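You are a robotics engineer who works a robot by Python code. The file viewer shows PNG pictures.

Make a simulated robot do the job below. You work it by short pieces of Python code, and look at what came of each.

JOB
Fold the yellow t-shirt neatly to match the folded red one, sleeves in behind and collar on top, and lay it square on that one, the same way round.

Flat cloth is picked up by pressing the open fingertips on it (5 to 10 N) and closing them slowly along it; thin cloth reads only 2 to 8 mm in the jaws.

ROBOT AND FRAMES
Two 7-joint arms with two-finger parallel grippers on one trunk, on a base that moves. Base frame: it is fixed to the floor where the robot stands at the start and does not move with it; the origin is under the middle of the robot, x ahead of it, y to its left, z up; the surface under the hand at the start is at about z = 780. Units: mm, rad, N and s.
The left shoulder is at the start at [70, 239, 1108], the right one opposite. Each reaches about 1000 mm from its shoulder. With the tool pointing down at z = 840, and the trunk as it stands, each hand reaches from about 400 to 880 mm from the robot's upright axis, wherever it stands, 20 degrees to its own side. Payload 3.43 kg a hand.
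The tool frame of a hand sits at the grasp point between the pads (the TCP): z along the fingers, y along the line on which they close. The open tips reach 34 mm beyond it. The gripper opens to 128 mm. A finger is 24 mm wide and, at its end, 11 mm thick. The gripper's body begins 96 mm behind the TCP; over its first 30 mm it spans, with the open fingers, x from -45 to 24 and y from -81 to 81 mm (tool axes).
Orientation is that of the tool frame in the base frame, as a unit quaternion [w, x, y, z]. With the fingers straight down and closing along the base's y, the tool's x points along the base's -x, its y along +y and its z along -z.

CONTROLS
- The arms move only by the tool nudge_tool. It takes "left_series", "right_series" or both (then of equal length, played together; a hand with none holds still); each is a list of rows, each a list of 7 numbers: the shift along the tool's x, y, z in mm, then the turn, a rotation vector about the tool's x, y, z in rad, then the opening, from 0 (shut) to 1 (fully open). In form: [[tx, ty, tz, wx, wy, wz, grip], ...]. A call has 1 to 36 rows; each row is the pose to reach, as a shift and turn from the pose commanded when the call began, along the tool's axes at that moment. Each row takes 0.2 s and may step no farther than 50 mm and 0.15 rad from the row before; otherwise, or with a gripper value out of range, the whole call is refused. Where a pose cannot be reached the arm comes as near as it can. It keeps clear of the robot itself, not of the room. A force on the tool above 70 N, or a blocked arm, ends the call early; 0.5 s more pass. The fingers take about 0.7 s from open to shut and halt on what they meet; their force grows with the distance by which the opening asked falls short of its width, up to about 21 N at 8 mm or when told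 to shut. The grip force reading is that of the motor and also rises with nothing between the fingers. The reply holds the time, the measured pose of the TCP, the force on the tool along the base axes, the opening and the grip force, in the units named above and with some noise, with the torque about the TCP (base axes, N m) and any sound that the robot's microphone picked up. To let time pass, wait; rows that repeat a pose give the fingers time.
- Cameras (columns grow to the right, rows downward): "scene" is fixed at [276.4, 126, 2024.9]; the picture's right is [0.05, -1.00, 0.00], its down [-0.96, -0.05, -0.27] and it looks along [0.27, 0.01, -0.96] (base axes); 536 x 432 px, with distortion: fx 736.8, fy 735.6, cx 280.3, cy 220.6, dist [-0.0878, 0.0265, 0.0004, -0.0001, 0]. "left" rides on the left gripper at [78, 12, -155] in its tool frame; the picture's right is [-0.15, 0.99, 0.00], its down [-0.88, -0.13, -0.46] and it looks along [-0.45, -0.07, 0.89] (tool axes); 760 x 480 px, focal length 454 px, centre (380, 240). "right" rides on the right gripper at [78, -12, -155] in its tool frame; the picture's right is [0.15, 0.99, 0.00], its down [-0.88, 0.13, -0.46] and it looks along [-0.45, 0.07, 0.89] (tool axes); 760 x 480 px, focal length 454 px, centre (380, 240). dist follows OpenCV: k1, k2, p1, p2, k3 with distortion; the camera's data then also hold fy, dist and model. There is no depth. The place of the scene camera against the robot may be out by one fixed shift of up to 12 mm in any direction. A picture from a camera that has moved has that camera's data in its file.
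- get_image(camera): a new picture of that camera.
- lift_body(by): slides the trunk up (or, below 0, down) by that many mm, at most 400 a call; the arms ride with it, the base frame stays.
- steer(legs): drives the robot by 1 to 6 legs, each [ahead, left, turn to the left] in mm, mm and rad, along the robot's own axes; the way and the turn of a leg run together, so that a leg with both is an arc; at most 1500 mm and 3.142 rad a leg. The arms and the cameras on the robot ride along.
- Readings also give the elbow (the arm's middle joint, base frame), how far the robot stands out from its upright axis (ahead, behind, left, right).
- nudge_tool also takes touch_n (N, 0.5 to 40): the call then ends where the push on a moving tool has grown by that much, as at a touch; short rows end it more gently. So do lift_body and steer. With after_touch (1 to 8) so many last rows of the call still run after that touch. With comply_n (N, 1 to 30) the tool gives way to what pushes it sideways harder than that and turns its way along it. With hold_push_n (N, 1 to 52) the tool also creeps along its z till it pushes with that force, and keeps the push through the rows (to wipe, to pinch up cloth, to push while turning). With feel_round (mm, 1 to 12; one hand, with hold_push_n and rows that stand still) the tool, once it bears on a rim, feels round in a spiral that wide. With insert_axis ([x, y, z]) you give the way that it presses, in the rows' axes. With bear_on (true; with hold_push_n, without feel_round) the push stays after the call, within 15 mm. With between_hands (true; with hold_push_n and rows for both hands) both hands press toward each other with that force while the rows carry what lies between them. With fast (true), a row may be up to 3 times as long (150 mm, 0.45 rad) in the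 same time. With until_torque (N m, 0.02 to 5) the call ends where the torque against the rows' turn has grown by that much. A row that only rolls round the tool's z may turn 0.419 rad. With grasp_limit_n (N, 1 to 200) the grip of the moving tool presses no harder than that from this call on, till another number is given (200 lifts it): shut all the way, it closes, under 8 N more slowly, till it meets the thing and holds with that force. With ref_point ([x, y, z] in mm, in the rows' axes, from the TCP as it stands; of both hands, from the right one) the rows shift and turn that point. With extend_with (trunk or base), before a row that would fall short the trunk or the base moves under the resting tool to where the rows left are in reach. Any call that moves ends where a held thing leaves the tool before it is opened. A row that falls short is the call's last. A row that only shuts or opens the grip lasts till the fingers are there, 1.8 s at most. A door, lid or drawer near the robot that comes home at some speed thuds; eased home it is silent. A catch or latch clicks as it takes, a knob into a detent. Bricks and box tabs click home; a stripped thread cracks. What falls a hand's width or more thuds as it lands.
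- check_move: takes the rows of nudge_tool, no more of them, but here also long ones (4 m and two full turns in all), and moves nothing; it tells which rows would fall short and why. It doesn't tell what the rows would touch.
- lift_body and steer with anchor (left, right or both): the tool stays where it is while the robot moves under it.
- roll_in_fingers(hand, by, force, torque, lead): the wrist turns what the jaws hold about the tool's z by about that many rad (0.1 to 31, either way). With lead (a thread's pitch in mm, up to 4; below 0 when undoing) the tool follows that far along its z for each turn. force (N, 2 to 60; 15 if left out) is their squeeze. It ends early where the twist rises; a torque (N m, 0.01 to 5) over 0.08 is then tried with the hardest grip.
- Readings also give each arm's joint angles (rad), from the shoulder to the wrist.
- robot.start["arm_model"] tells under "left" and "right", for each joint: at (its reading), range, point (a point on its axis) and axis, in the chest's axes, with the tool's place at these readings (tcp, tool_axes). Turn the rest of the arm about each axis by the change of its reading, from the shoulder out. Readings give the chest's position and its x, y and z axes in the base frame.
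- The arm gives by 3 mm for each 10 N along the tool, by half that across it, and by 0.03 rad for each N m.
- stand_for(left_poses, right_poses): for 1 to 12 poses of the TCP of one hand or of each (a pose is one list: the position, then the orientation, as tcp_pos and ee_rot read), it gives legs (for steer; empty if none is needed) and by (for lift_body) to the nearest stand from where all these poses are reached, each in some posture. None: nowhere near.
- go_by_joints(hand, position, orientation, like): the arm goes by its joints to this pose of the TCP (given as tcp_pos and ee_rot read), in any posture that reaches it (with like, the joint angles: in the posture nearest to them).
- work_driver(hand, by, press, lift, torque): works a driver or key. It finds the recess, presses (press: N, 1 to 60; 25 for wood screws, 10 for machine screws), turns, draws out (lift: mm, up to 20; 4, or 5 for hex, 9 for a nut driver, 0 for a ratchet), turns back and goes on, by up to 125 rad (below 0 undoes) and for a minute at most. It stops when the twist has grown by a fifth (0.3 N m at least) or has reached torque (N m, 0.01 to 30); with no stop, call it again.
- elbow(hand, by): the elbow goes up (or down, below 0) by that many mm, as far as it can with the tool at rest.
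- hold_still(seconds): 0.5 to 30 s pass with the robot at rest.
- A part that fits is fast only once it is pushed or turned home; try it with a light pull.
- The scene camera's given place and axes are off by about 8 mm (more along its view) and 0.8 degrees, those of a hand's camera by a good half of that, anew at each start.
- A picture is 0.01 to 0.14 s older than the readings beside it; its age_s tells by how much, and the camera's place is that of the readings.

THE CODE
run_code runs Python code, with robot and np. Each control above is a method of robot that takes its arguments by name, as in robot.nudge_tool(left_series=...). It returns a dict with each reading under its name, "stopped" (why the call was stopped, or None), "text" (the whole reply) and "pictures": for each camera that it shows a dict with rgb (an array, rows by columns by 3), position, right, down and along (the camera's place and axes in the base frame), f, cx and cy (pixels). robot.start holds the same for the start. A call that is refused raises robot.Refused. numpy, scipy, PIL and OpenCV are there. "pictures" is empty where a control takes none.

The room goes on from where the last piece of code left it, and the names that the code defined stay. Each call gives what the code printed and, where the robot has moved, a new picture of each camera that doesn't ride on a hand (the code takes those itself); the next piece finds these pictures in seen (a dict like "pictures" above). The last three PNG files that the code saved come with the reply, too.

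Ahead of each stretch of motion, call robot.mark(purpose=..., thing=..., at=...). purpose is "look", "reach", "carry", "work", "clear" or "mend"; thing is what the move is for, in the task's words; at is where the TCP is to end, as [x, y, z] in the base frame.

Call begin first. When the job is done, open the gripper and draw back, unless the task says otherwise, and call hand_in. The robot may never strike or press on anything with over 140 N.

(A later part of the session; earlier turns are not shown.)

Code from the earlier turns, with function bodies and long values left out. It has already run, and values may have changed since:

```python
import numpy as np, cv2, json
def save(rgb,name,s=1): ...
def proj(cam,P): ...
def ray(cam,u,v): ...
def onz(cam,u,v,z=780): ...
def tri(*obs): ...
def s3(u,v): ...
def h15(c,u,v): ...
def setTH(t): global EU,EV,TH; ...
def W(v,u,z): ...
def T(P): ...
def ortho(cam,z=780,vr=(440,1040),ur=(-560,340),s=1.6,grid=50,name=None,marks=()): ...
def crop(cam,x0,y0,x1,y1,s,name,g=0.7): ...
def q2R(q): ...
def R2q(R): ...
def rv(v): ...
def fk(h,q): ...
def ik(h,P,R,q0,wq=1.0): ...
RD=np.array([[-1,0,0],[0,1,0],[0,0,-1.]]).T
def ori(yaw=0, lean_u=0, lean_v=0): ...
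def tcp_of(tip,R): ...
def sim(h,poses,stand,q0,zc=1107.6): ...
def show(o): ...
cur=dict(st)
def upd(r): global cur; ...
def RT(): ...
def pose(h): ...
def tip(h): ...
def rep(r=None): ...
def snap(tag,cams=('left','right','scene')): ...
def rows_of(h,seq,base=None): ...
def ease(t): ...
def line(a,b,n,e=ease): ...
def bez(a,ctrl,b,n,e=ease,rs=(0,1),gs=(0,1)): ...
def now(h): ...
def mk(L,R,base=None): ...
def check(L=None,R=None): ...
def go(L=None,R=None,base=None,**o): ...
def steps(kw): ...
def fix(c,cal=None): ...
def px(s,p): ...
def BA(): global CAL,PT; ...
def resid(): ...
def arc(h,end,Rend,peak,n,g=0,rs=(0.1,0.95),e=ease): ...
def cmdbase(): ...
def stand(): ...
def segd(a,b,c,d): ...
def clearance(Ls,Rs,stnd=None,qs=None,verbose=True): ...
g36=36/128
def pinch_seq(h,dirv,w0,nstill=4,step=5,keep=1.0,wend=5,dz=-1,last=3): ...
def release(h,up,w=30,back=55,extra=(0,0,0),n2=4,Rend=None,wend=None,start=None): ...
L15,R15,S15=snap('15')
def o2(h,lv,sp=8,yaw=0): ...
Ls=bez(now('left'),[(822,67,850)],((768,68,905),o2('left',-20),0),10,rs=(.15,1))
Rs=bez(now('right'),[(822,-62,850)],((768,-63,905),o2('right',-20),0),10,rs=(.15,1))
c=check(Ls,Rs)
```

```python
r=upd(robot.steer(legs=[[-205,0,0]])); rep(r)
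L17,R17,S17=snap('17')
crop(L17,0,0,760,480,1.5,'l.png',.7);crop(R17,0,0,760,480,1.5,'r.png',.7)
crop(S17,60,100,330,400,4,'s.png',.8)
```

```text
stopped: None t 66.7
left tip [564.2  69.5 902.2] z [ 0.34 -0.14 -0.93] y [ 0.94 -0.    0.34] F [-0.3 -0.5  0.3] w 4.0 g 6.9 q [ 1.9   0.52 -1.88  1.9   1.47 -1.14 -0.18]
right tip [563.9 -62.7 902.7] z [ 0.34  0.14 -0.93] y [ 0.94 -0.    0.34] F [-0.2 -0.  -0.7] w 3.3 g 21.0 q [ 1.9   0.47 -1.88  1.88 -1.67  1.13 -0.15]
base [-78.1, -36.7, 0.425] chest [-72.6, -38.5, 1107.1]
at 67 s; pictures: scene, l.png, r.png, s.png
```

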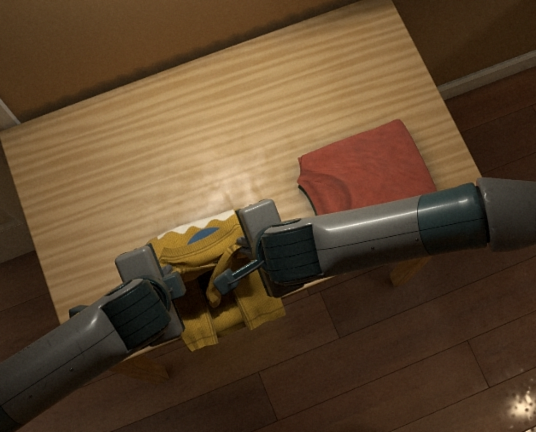

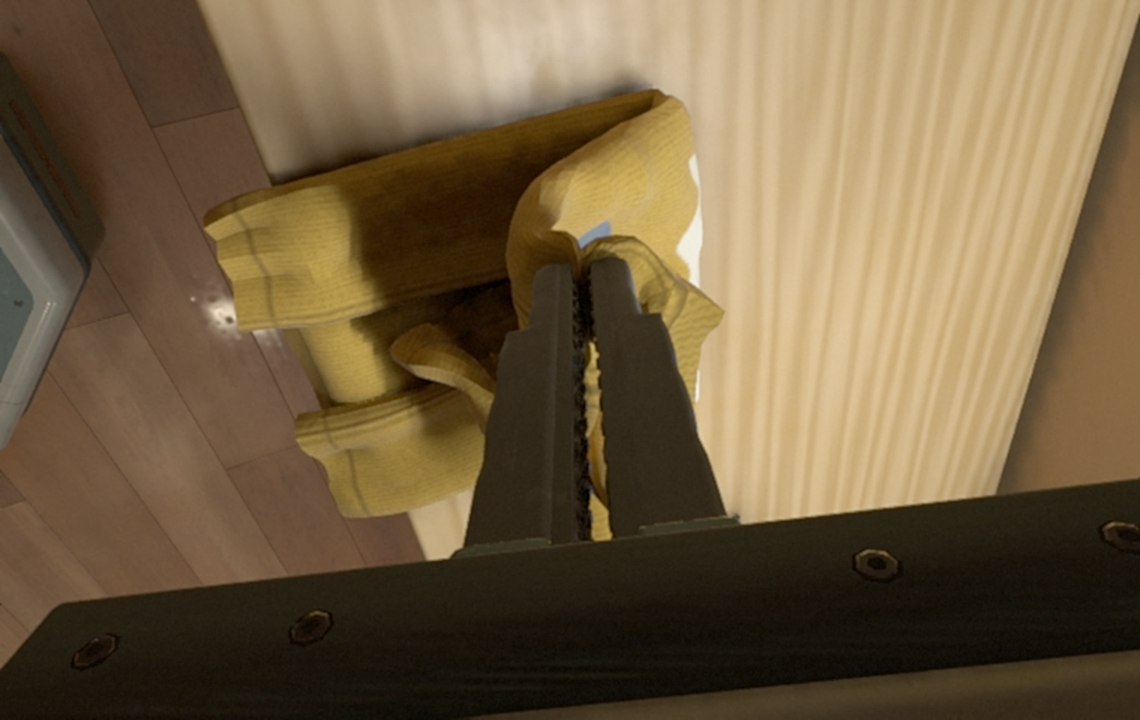

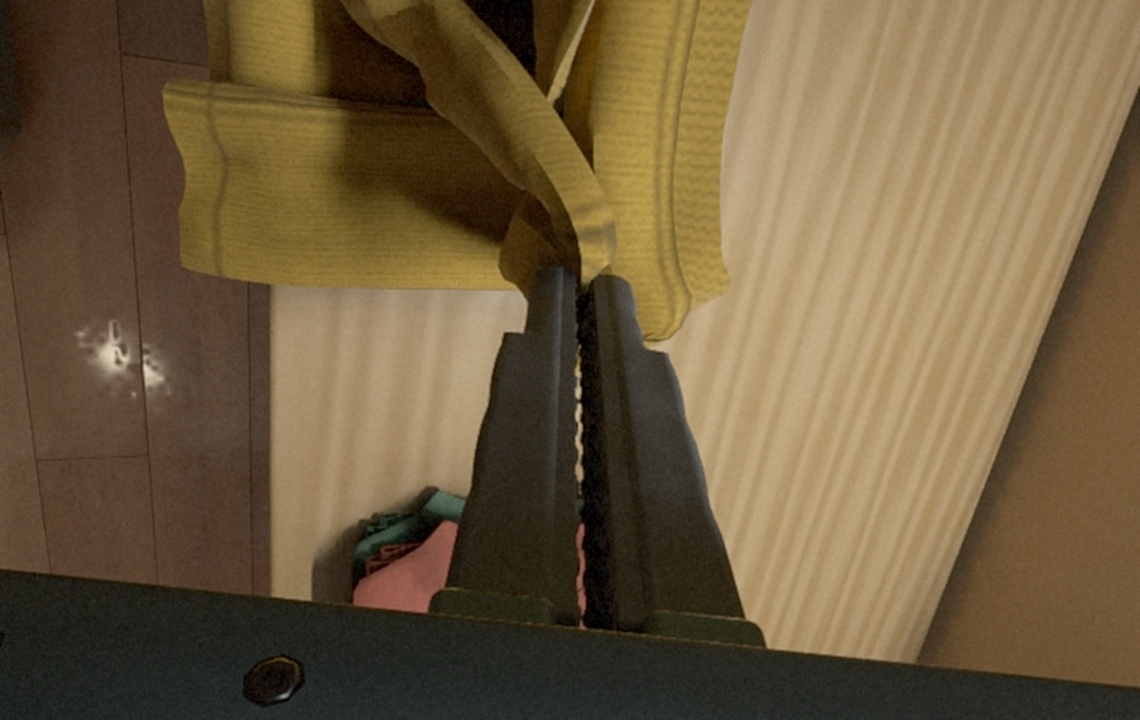

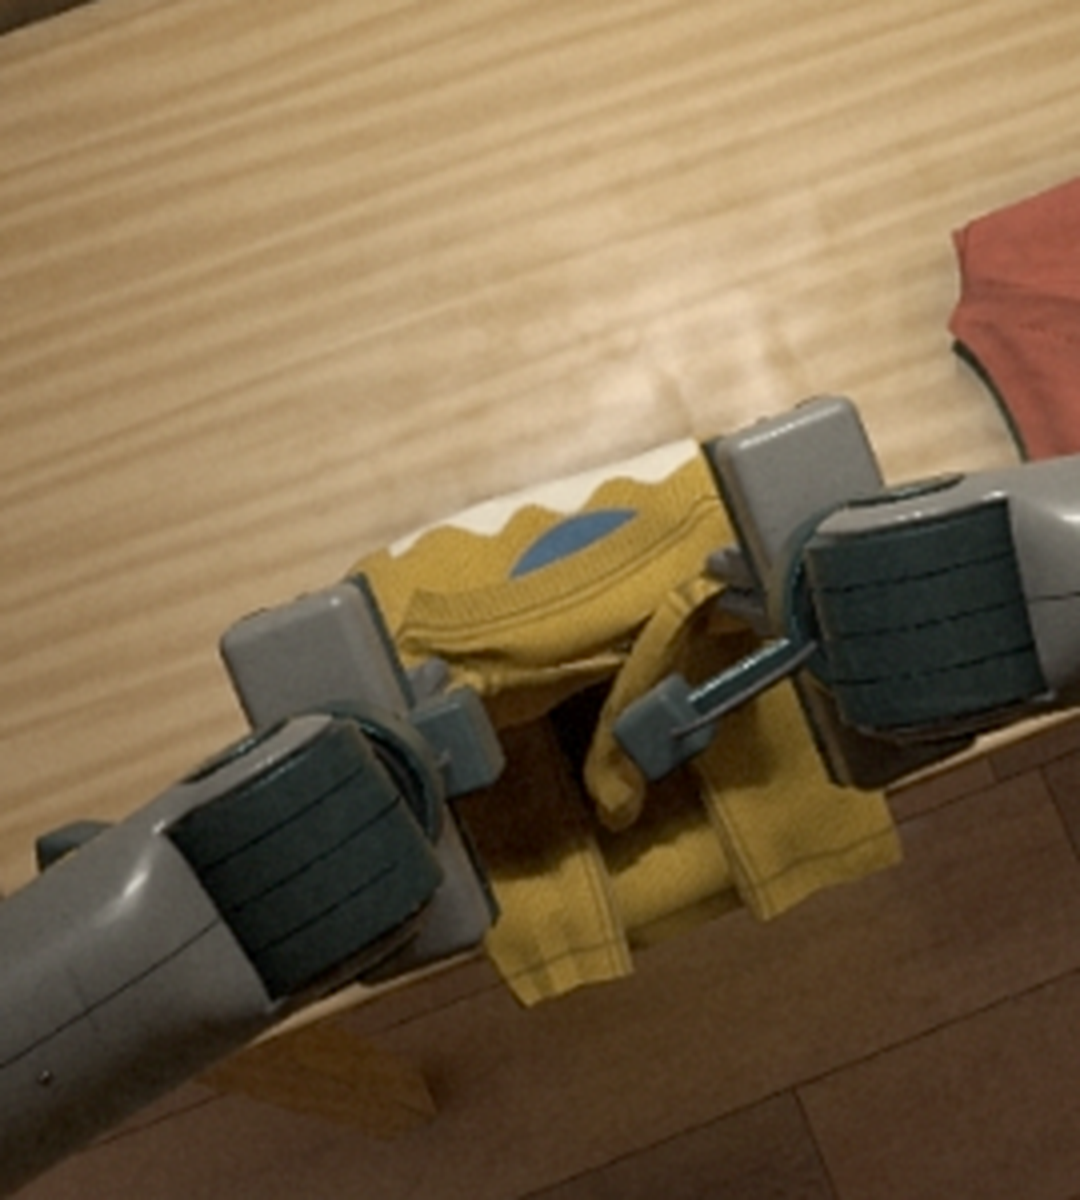

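```python
def tt(*o):
    P,e=tri(*[(fix(c),u,v) for c,u,v in o]); return T(P).round(),e
def cp(x0,y0,s,p): return (x0+(p[0]+.5)/s-.5,y0+(p[1]+.5)/s-.5)
print('sleeve tip',tt((L17,*px(1.5,(392,348))),(S17,*cp(60,100,4,(612,828)))))
print('collar L',tt((L17,*px(1.5,(724,310))),(S17,*cp(60,100,4,(415,592)))))
print('hem flapL in',tt((L17,*px(1.5,(238,329))),(S17,*cp(60,100,4,(632,972)))))
print('hem flapR in',tt((R17,*px(1.5,(165,84))),(S17,*cp(60,100,4,(765,920))),(L17,*px(1.5,(296,443)))))
print('hem R',tt((R17,*px(1.5,(181,266))),(S17,*cp(60,100,4,(901,858)))))
print('hem L',tt((L17,*px(1.5,(205,225))),(S17,*cp(60,100,4,(527,1005)))))
print('fold L',T(onz(fix(L17),*px(1.5,(660,92)),z=786)).round())
crop(L17,120,40,520,360,3.2,'c1.png',.5);crop(R17,90,0,520,250,3,'c2.png',.5)
```

```text
sleeve tip (array([504.,  24., 817.]), [0.1, 0.1])
collar L (array([602.,  60., 919.]), [0.2, 0.2])
hem flapL in (array([448.,  39., 791.]), [1.0, 1.0])
hem flapR in (array([448., -21., 795.]), [1.2, 1.0, 0.5])
hem R (array([451., -84., 789.]), [0.3, 0.3])
hem L (array([453.,  84., 788.]), [0.1, 0.1])
fold L [650.  89. 786.]
at 67 s; pictures: c1.png, c2.png
```

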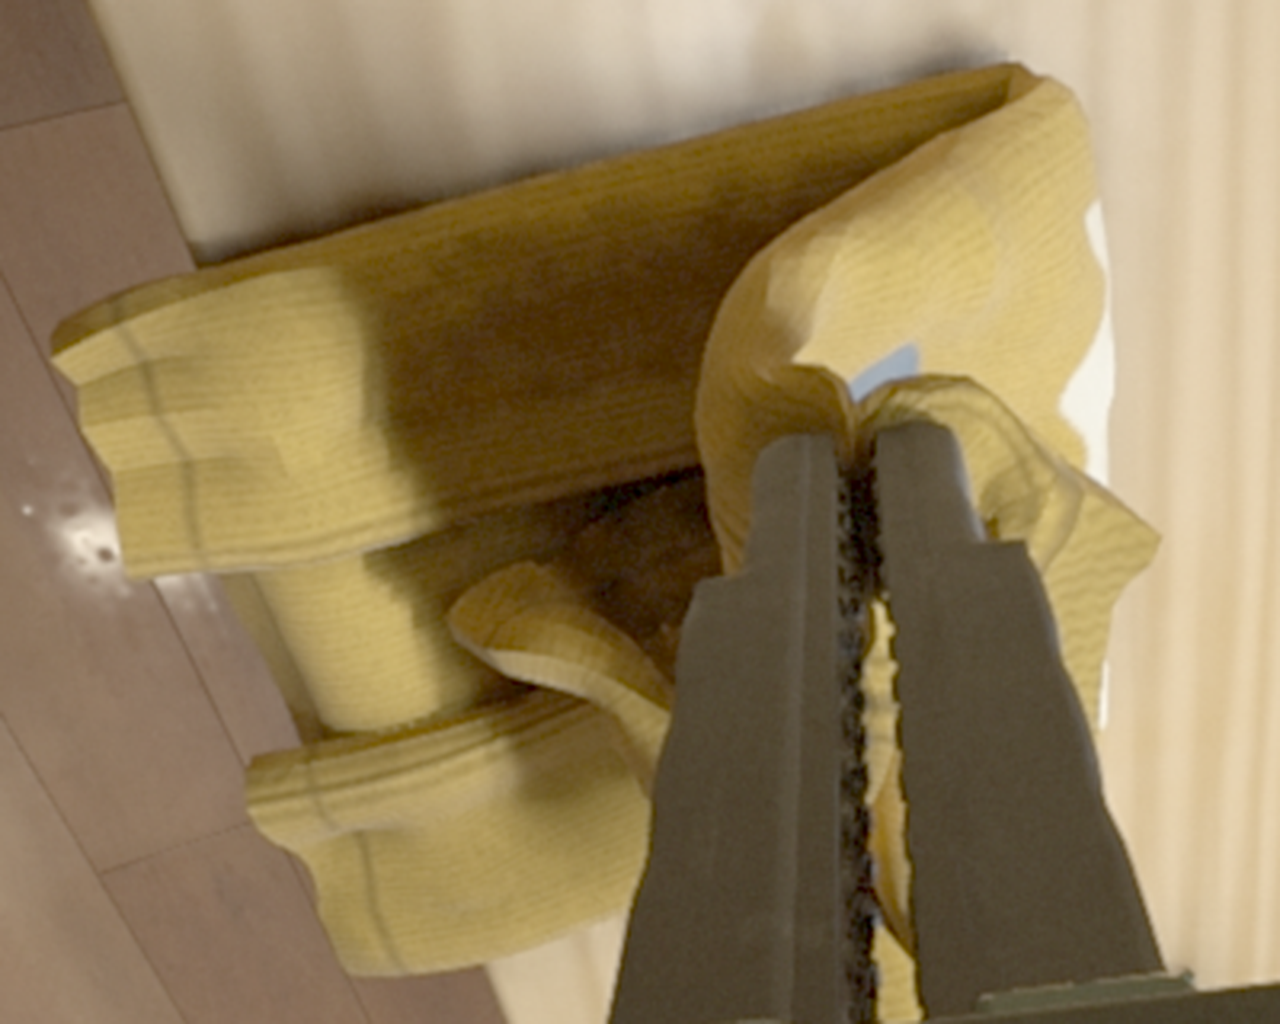

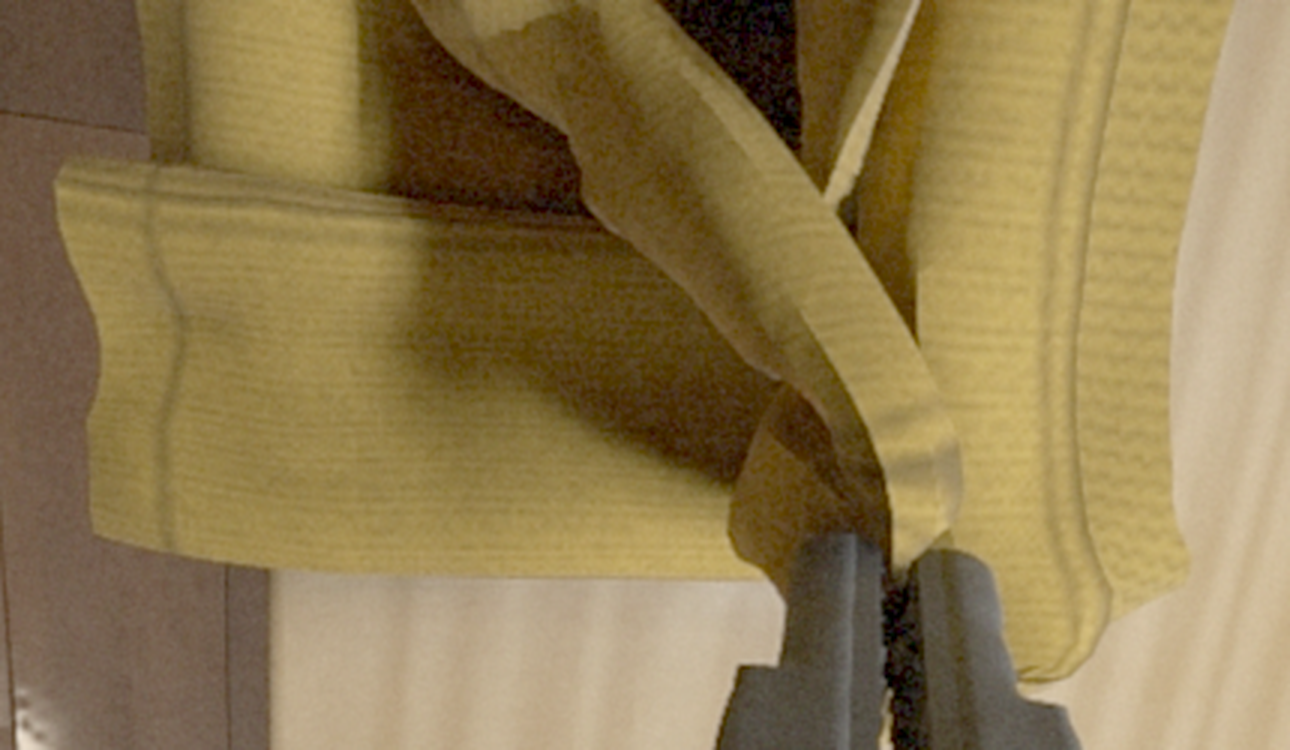

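```python
def o3(h,lv,sp=8): return o2(h,lv,sp)
Ls=bez(now('left'),[(520,69,850)],((492,69,807),o2('left',-56,10),0),12)
Rs=bez(now('right'),[(520,-63,850)],((492,-63,807),o2('right',-56,10),0),12)
ol,orr=clearance(Ls,Rs); c=check(Ls,Rs); show(ol[-1:]);show(orr[-1:])
```

```text
gap [41, 42, 43, 44, 46, 47, 49, 50, 52, 53, 54, 54] ikerr 0.0 9.6
left_series 12 max step 15.1 0.068
right_series 12 max step 15.1 0.068
CHECK: right hand would fall short: row 12 (row 12: joint 5 at its end (1 is at the shoulder); short by 6.0 mm and 0.035 rad; another posture of the arm reaches the last pose; with extend_with the robot looks for a place from which the rows are in reach)
[ 1.53  0.5  -2.09  2.41  0.17 -1.57  0.51] 0.0 elbow [ 375.  414. 1077.] wrist [272. 116. 956.]
[ 1.92  0.08 -2.55  2.38 -2.84  1.43  1.12] 9.6 elbow [ 393. -263. 1232.] wrist [ 272. -100.  961.]
at 67 s; pictures: scene
```

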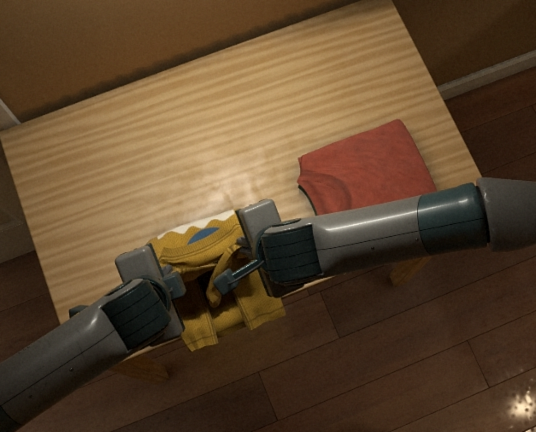

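```python
def family(h,tipP,R,stnd,zc,q0,n=14):
    v0,u0,hd=stnd; Rb=rv([0,0,np.radians(hd)]); off=np.array([v0+7.5,u0,zc])
    P=Rb.T@(tcp_of(tipP,R)-off); Rr=Rb.T@R; out=[]
    q,e=ik(h,P,Rr,np.array(q0,float))
    for sgn in(1,-1):
        qq=q.copy(); prev=None
        for i in range(n):
            p,r,pts,ax=fk(h,qq); J=np.vstack([np.cross(ax,p-pts).T/300,ax.T]); nv=np.linalg.svd(J)[2][-1]
            if prev is None: nv=nv*sgn*np.sign(nv[0] or 1)
            elif nv@prev<0: nv=-nv
            prev=nv; q2,e=ik(h,P,Rr,qq+.25*nv)
            if np.linalg.norm(q2-qq)<.02: break
            qq=q2
            if e<1: out.append((qq.copy(),fk(h,qq)[2][3]@Rb.T+off))
    return sorted(out,key=lambda o:o[1][2])
print(stand(),cur['left_elbow'],cur['right_elbow'])
for v0,zc in((-89,1107),(-89,1220),(-180,1107)):
    print('---',v0,zc)
    for q,e in family('right',np.array((492,-63,807.)),o2('right',-56,10),(v0,-1,0),zc,cur['right_joint angles'])[::2]: print(q.round(2),e.round())
print('now');
for q,e in family('right',tip('right'),pose('right')[1],stand(),1107,cur['right_joint angles'])[::2]: print(q.round(2),e.round())
```

```text
(np.float64(-89.29021027333648), np.float64(-0.7068316513666032), np.float64(-0.3492937069400132)) [147.0, 528.0, 1224.0] [498.0, -225.0, 1227.0]
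--- -89 1107
--- -89 1220
--- -180 1107
now
[ 1.13  0.3  -0.82  1.87 -2.19  1.99 -0.47] [ 369. -350.  952.]
[ 1.31  0.42 -1.09  1.87 -2.01  1.77 -0.33] [ 375. -394. 1019.]
[ 1.54  0.49 -1.4   1.87 -1.86  1.52 -0.24] [ 374. -419. 1100.]
[ 1.78  0.49 -1.72  1.87 -1.73  1.26 -0.18] [ 367. -420. 1183.]
[ 2.11  0.37 -2.19  1.87 -1.52  0.86 -0.15] [ 342. -375. 1302.]
[ 2.28  0.21 -2.46  1.87 -1.32  0.58 -0.22] [ 319. -316. 1364.]
at 67 s; pictures: none, as the robot has not moved
```

```python
rng=np.random.default_rng(0)
def allpost(h,tipP,R,stnd,zc,seeds):
    v0,u0,hd=stnd; Rb=rv([0,0,np.radians(hd)]); off=np.array([v0+7.5,u0,zc])
    P=Rb.T@(tcp_of(tipP,R)-off); Rr=Rb.T@R; out=[]
    for s in seeds:
        q,e=ik(h,P,Rr,np.array(s,float),wq=.3)
        if e<1: out.append((q,fk(h,q)[2][3]@Rb.T+off))
    return sorted(out,key=lambda o:o[1][2])
seeds=[[a,b,c,2.2,-2.2,1.6,0.3] for a,b,c in[(1.5,.5,-1.9),(1.2,.6,-1.6),(.9,.6,-1.3),(.6,.6,-1.0),(.3,.5,-.7),(0,.4,-.4),(-.2,.2,0)]]
for v0,zc in((-89,1107),(-89,1220),(-180,1107)):
  for lv in(-56,-45):
    print('---',v0,zc,lv)
    for q,e in allpost('right',np.array((492,-63,807.)),o2('right',lv,10),(v0,-1,0),zc,seeds): print(q.round(2),e.round())
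```

```text
--- -89 1107 -56
--- -89 1107 -45
[ 0.76  0.45 -1.03  2.35 -2.84  1.78 -0.39] [ 272. -405.  833.]
[ 0.89  0.51 -1.18  2.35 -2.79  1.73 -0.24] [ 296. -426.  875.]
[ 0.96  0.53 -1.26  2.35 -2.77  1.7  -0.17] [ 306. -433.  895.]
[ 1.11  0.56 -1.44  2.35 -2.73  1.64 -0.02] [ 328. -443.  944.]
[ 1.16  0.57 -1.49  2.35 -2.71  1.62  0.03] [ 334. -445.  960.]
[ 1.31  0.57 -1.66  2.35 -2.69  1.56  0.16] [ 350. -445. 1007.]
[ 1.51  0.53 -1.9   2.35 -2.67  1.46  0.36] [ 369. -432. 1075.]
--- -89 1220 -56
--- -89 1220 -45
--- -180 1107 -56
--- -180 1107 -45
[ 0.77  0.39 -0.88  2.1  -2.81  1.63 -0.59] [ 190. -383.  830.]
[ 0.88  0.47 -1.04  2.1  -2.74  1.57 -0.44] [ 210. -410.  869.]
[ 0.96  0.5  -1.14  2.1  -2.71  1.53 -0.35] [ 221. -422.  895.]
[ 1.06  0.54 -1.27  2.1  -2.68  1.48 -0.25] [ 234. -434.  929.]
[ 1.25  0.57 -1.5   2.1  -2.63  1.39 -0.07] [ 254. -444.  989.]
[ 1.35  0.57 -1.63  2.1  -2.61  1.34  0.02] [ 263. -445. 1022.]
[ 1.52  0.54 -1.85  2.1  -2.59  1.24  0.18] [ 276. -436. 1079.]
at 67 s; pictures: none, as the robot has not moved
```

```python
for lv,spR,spL in((-52,14,10),(-52,20,12),(-48,16,12),(-55,24,14)):
    Ls=bez(now('left'),[(520,69,850)],((492,69,807),o2('left',lv,spL),0),12)
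    Rs=bez(now('right'),[(520,-63,850)],((492,-63,807),o2('right',lv,spR),0),12)
    L2_=Ls+release('left',(1,0,1),w=50,back=25,n2=2,start=Ls[-1]); R2_=Rs+release('right',(1,0,1),w=50,back=25,n2=2,start=Rs[-1])
    print(lv,spR,robot.check_move(**mk(L2_,R2_))['text'])
    ol,orr=clearance(L2_,R2_,verbose=False); show(orr[11:12]+orr[-1:])
```

```text
-52 14 right hand would fall short: row 12 (row 12: joint 5 at its end (1 is at the shoulder); short by 4.0 mm and 0.017 rad; another posture of the arm reaches the last pose; with extend_with the robot looks for a place from which the rows are in reach)
[ 1.52  0.54 -1.98  2.38 -2.84  1.43  0.4 ] 9.2 elbow [ 363. -440. 1074.] wrist [ 290. -125.  977.]
[ 1.52  0.59 -1.91  2.46 -2.81  1.48  0.36] 0.0 elbow [ 354. -457. 1079.] wrist [ 275. -136. 1005.]
-52 20 right hand would fall short: row 12 (row 12: joint 5 at its end (1 is at the shoulder); short by 6.0 mm and 0.017 rad; another posture of the arm reaches the last pose; with extend_with the robot looks for a place from which the rows are in reach)
[ 0.74  0.62 -1.07  2.38 -2.84  1.43 -0.39] 9.4 elbow [ 240. -470.  849.] wrist [ 299. -160.  971.]
[ 0.83  0.65 -1.1   2.46 -2.81  1.5  -0.32] 0.0 elbow [ 256. -480.  876.] wrist [ 282. -166. 1000.]
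-48 16 every row is in reach
[ 1.55  0.57 -2.01  2.38 -2.82  1.32  0.41] 0.0 elbow [ 357. -453. 1088.] wrist [ 299. -138.  981.]
[ 1.63  0.61 -1.98  2.44 -2.73  1.33  0.4 ] 0.0 elbow [ 351. -464. 1117.] wrist [ 292. -146. 1018.]
-55 24 right hand would fall short: row 11, 12, 13 (row 11: joint 5 at its end (1 is at the shoulder); short by 6.0 mm and 0.035 rad; another posture of the arm reaches the last pose; with extend_with the robot looks for a place from which the rows are in reach)
[ 0.29  0.32 -0.49  2.38 -2.84  1.43 -1.02] 6.9 elbow [ 127. -362.  721.] wrist [ 294. -179.  951.]
[ 0.42  0.45 -0.61  2.47 -2.82  1.49 -0.81] 0.0 elbow [ 168. -411.  758.] wrist [ 279. -186.  984.]
at 67 s; pictures: scene
```

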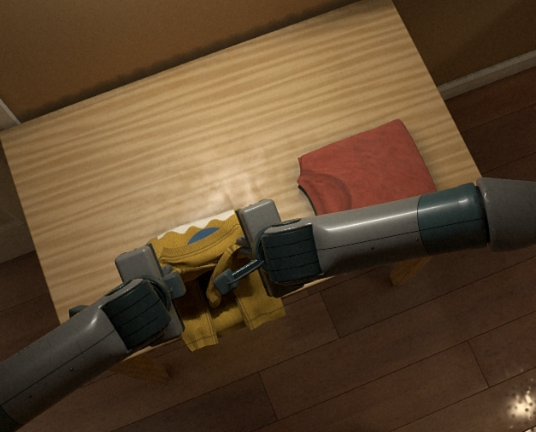

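```python
Ls=bez(now('left'),[(520,69,850)],((492,70,808),o2('left',-47,10),0),12)
Rs=bez(now('right'),[(520,-63,850)],((492,-63,808),o2('right',-47,11),0),12)
c=check(Ls,Rs)
if 'every row' in c['text']:
    r=go(Ls,Rs)
    L18,R18,S18=snap('18')
    crop(L18,0,0,760,480,1.5,'l.png',.7);crop(R18,0,0,760,480,1.5,'r.png',.7)
    ortho(fix(S18),z=800,name='o_s.png',ur=(-260,200),vr=(380,740),s=3,grid=20)
```

```text
left_series 12 max step 14.4 0.051
right_series 12 max step 14.4 0.051
CHECK: every row is in reach
stopped: None t 70.4
left tip [491.1  69.5 808.5] z [ 0.72 -0.17 -0.68] y [ 0.69 -0.    0.73] F [-0.1  0.   0.9] w 4.0 g 6.5 q [ 1.63  0.52 -2.05  2.39  0.42 -1.42  0.48]
right tip [491.7 -63.4 808.4] z [ 0.72  0.19 -0.67] y [ 0.68 -0.    0.73] F [-1.6 -0.2 -0.9] w 3.0 g 21.0 q [ 1.63  0.48 -2.06  2.37 -2.73  1.41  0.51]
base [-78.1, -36.7, 0.425] chest [-73.5, -39.0, 1107.8]
["left joints allow a turn about the tool's z of: [4.014, -4.363]", "right joints allow a turn about the tool's z of: [3.316, -4.014]"]
at 72 s; pictures: scene, l.png, r.png, o_s.png
```

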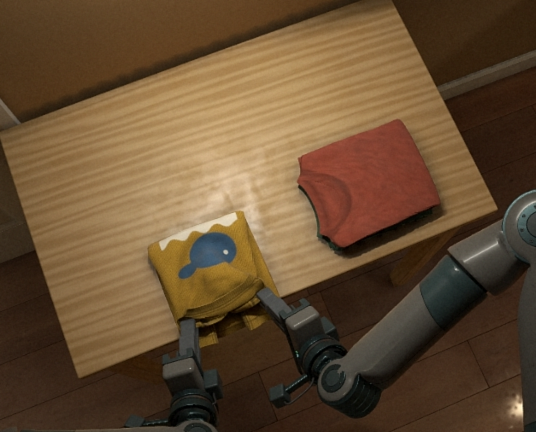

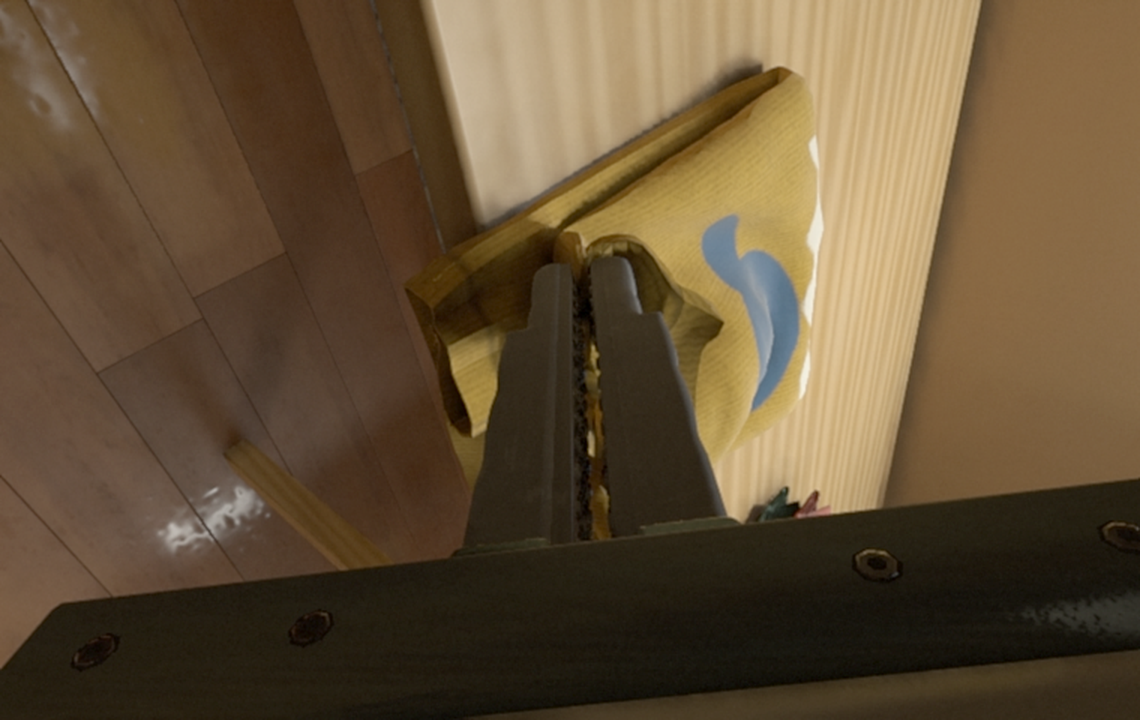

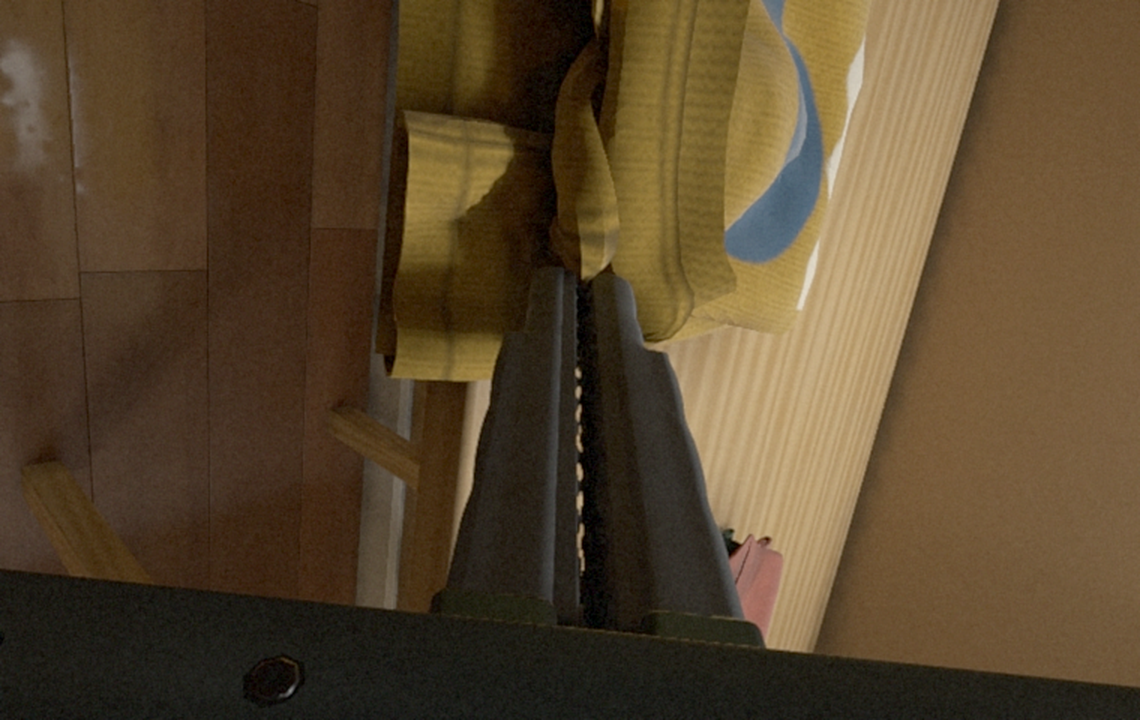

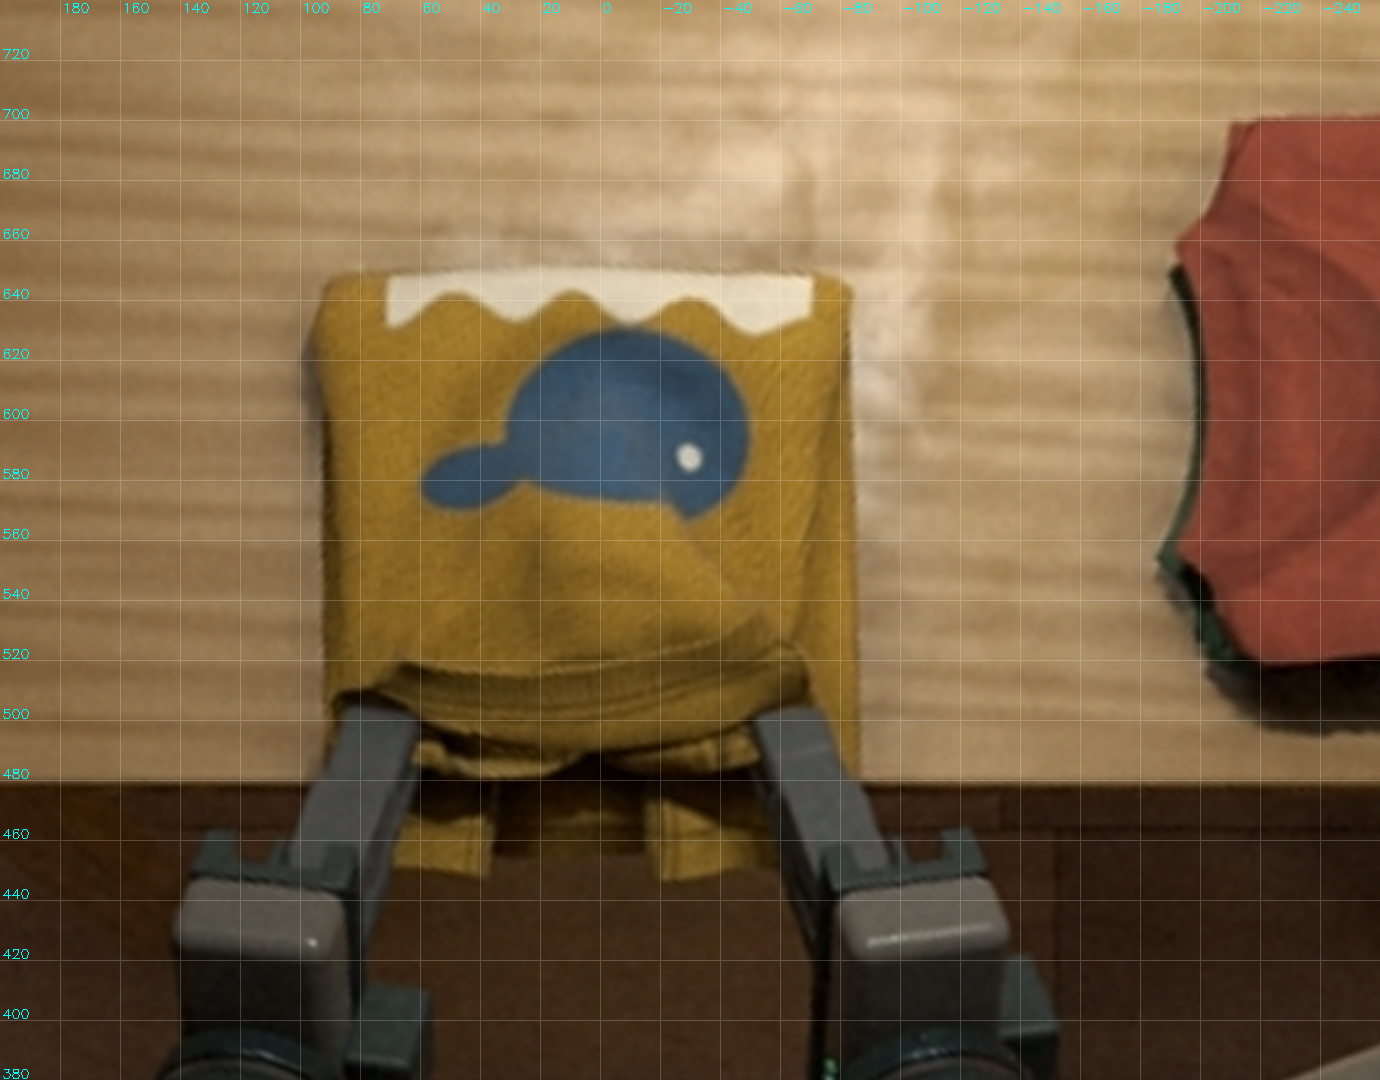

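```python
crop(L18,340,30,580,340,4.5,'c1.png',.7);crop(R18,340,0,600,270,4.5,'c2.png',.7);crop(S18,135,195,295,360,8,'c3.png',.8)
```

```text
at 72 s; pictures: c1.png, c2.png, c3.png
```

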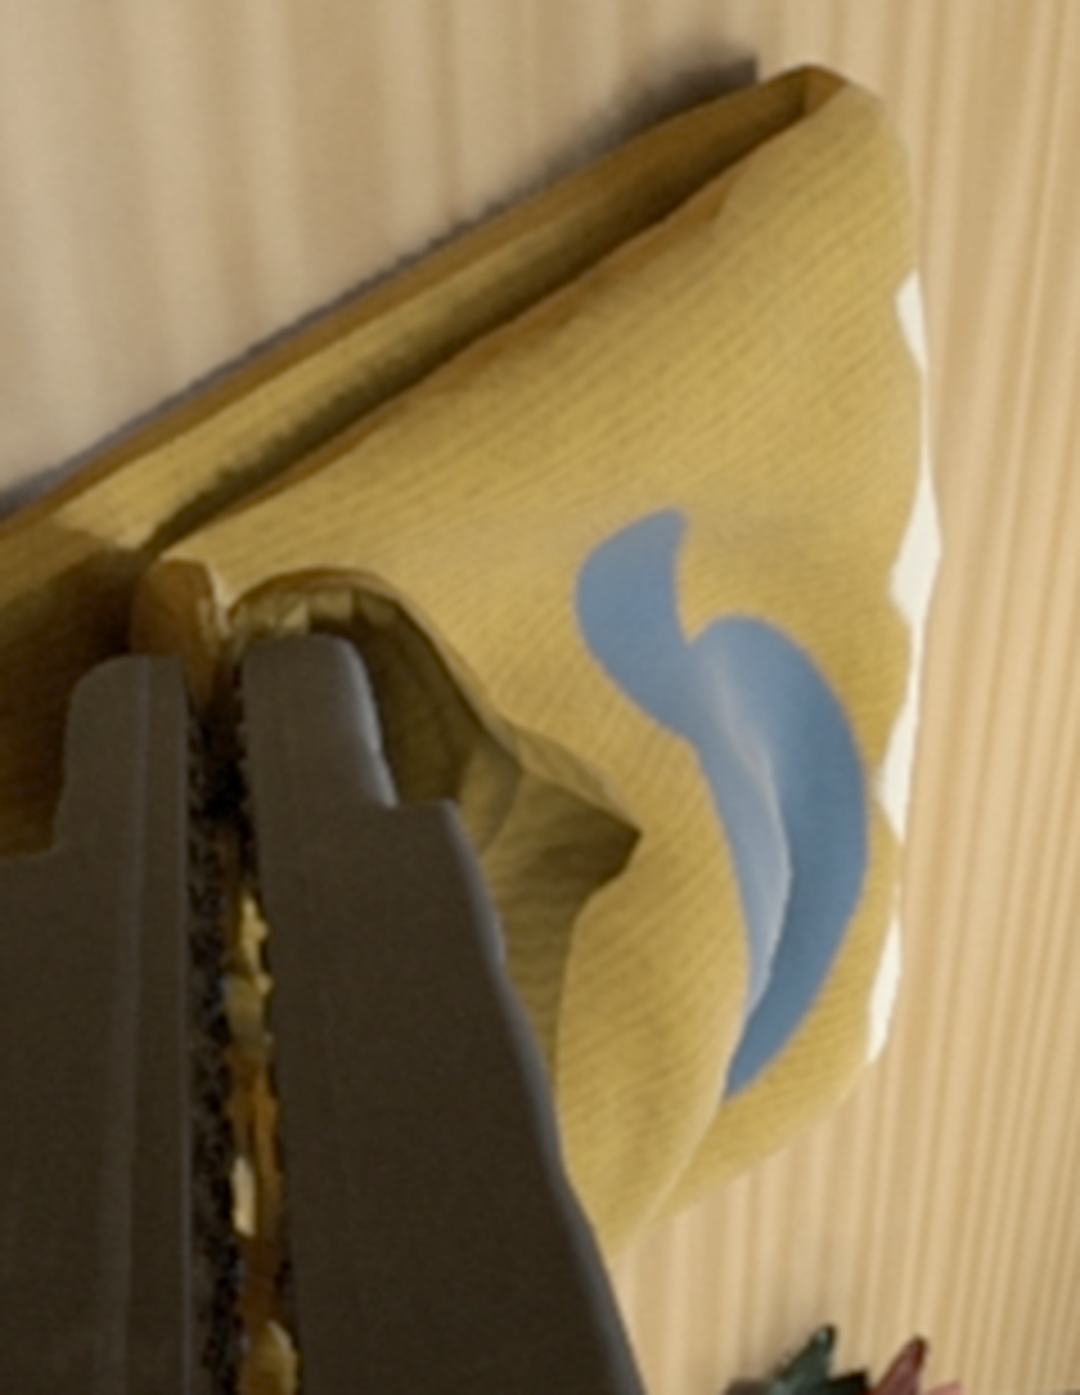

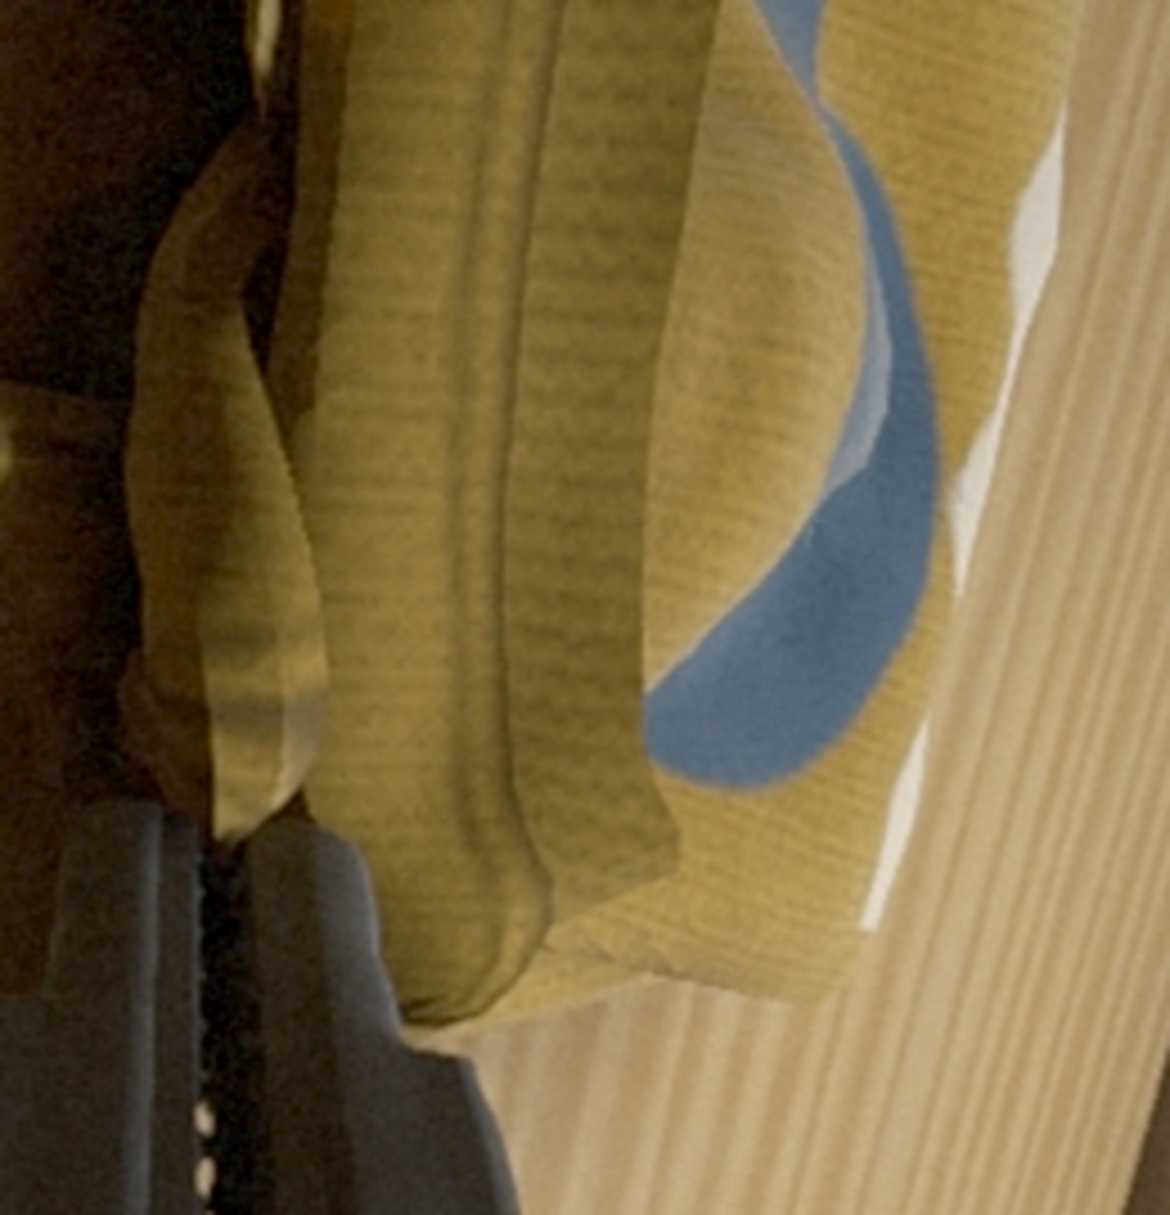

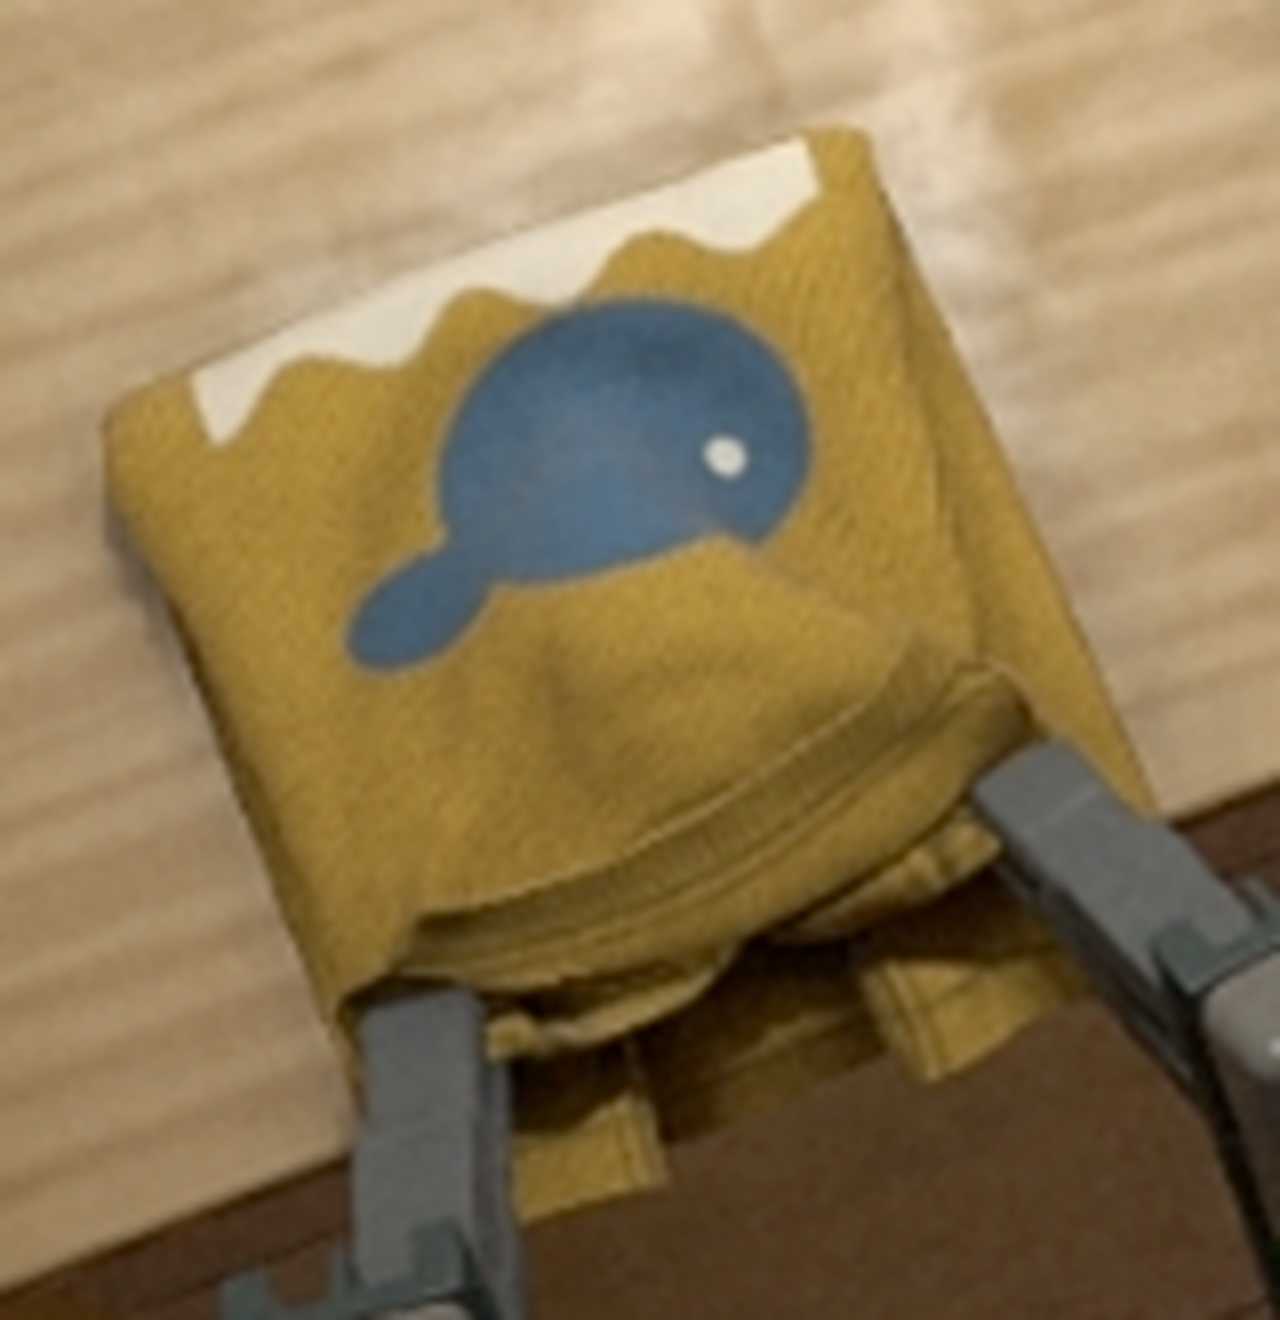

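```python
Sx=lambda p:(S18,*cp(135,195,8,p)); Lx=lambda p:(L18,*cp(340,30,4.5,p)); Rx=lambda p:(R18,*cp(340,0,4.5,p))
print('tail junction near',tt(Sx((495,585)),Lx((695,745))))
print('tail junction far',tt(Sx((445,540)),Lx((690,642))))
print('collar L',tt(Sx((415,915)),Lx((640,833))))
print('collar R',tt(Sx((910,628)),Rx((678,860))))
print('print R',tt(Sx((820,192)),Rx((868,930)),Lx((870,1062))))
print('print L',tt(Sx((218,447)),Lx((897,295))))
for p in((620,572),(680,548),(715,535)):
    o,d=ray(fix(S18),*cp(135,195,8,p))
    print(p,[(z,(((proj(fix(R18),o+d*(z-o[2])/d[2])-[340,0])*4.5).round().tolist()),(((proj(fix(L18),o+d*(z-o[2])/d[2])-[340,30])*4.5).round().tolist())) for z in(810,820,830,840,850)])
```

```text
tail junction near (array([577.,  25., 811.]), [0.8, 0.8])
tail junction far (array([592.,  31., 801.]), [1.3, 1.3])
collar L (array([511.,  63., 844.]), [1.8, 1.8])
collar R (array([531., -52., 834.]), [1.0, 1.0])
print R (array([630., -70., 815.]), [1.0, 1.5, 1.1])
print L (array([627.,  69., 812.]), [0.9, 0.9])
(620, 572) [(810, [747.0, 337.0], [665.0, 908.0]), (820, [821.0, 339.0], [721.0, 939.0]), (830, [901.0, 342.0], [779.0, 970.0]), (840, [986.0, 345.0], [841.0, 1004.0]), (850, [1078.0, 348.0], [906.0, 1040.0])]
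(680, 548) [(810, [722.0, 461.0], [666.0, 984.0]), (820, [794.0, 467.0], [720.0, 1014.0]), (830, [872.0, 473.0], [777.0, 1047.0]), (840, [955.0, 480.0], [836.0, 1081.0]), (850, [1044.0, 487.0], [900.0, 1117.0])]
(715, 535) [(810, [707.0, 531.0], [665.0, 1026.0]), (820, [778.0, 539.0], [718.0, 1057.0]), (830, [854.0, 547.0], [774.0, 1090.0]), (840, [936.0, 555.0], [833.0, 1124.0]), (850, [1024.0, 565.0], [895.0, 1160.0])]
at 72 s; pictures: none, as the robot has not moved
```

```python
seeds=[[a,b,c,2.0,-2.5,1.3,0.3] for a,b,c in[(1.5,.5,-1.9),(1.9,.5,-2.1),(1.2,.6,-1.4),(2.2,.3,-2.3),(1.6,.6,-1.5)]]
for v0,zc in((-170,1107),(-170,1000),(-220,1000),(-220,930),(-300,930)):
  for lv,sp in((-55,10),(-62,10),(-62,18),(-70,12)):
    out=[]
    for P in((476,-62,790.),(450,-62,790.)):
        o=allpost('right',np.array(P),o2('right',lv,sp),(v0,-1,0),zc,seeds)
        out.append(None if not o else (lambda b:(b[0][3:6].round(2).tolist(),b[1].round().tolist()))(max(o,key=lambda x:x[0][4])))
    print(v0,zc,lv,sp,out)
```

```text
-170 1107 -55 10 [None, None]
-170 1107 -62 10 [None, None]
-170 1107 -62 18 [None, None]
-170 1107 -70 12 [None, None]
-170 1000 -55 10 [([2.29, -2.66, 1.34], [288.0, -417.0, 1078.0]), ([2.37, -2.67, 1.41], [290.0, -414.0, 1077.0])]
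-170 1000 -62 10 [([2.33, -2.84, 1.4], [296.0, -383.0, 1106.0]), ([2.4, -2.84, 1.48], [298.0, -376.0, 1104.0])]
-170 1000 -62 18 [None, None]
-170 1000 -70 12 [None, None]
-220 1000 -55 10 [([2.15, -2.64, 1.21], [238.0, -418.0, 1078.0]), ([2.22, -2.65, 1.27], [237.0, -419.0, 1078.0])]
-220 1000 -62 10 [([2.18, -2.83, 1.25], [244.0, -388.0, 1106.0]), ([2.26, -2.83, 1.33], [244.0, -386.0, 1106.0])]
-220 1000 -62 18 [None, None]
-220 1000 -70 12 [None, None]
-220 930 -55 10 [([2.16, -2.47, 1.18], [221.0, -424.0, 1059.0]), ([2.24, -2.48, 1.24], [220.0, -425.0, 1061.0])]
-220 930 -62 10 [([2.21, -2.66, 1.28], [228.0, -422.0, 1041.0]), ([2.29, -2.66, 1.35], [227.0, -422.0, 1043.0])]
-220 930 -62 18 [([2.22, -2.7, 1.27], [209.0, -480.0, 887.0]), ([2.3, -2.71, 1.34], [207.0, -482.0, 885.0])]
-220 930 -70 12 [None, None]
-300 930 -55 10 [([1.9, -2.42, 1.01], [150.0, -411.0, 1051.0]), ([1.99, -2.44, 1.06], [146.0, -417.0, 1054.0])]
-300 930 -62 10 [([1.96, -2.63, 1.08], [154.0, -413.0, 1035.0]), ([2.04, -2.65, 1.14], [151.0, -417.0, 1037.0])]
-300 930 -62 18 [([1.96, -2.65, 1.08], [139.0, -465.0, 894.0]), ([2.05, -2.66, 1.14], [135.0, -471.0, 892.0])]
-300 930 -70 12 [None, None]
at 72 s; pictures: none, as the robot has not moved
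```

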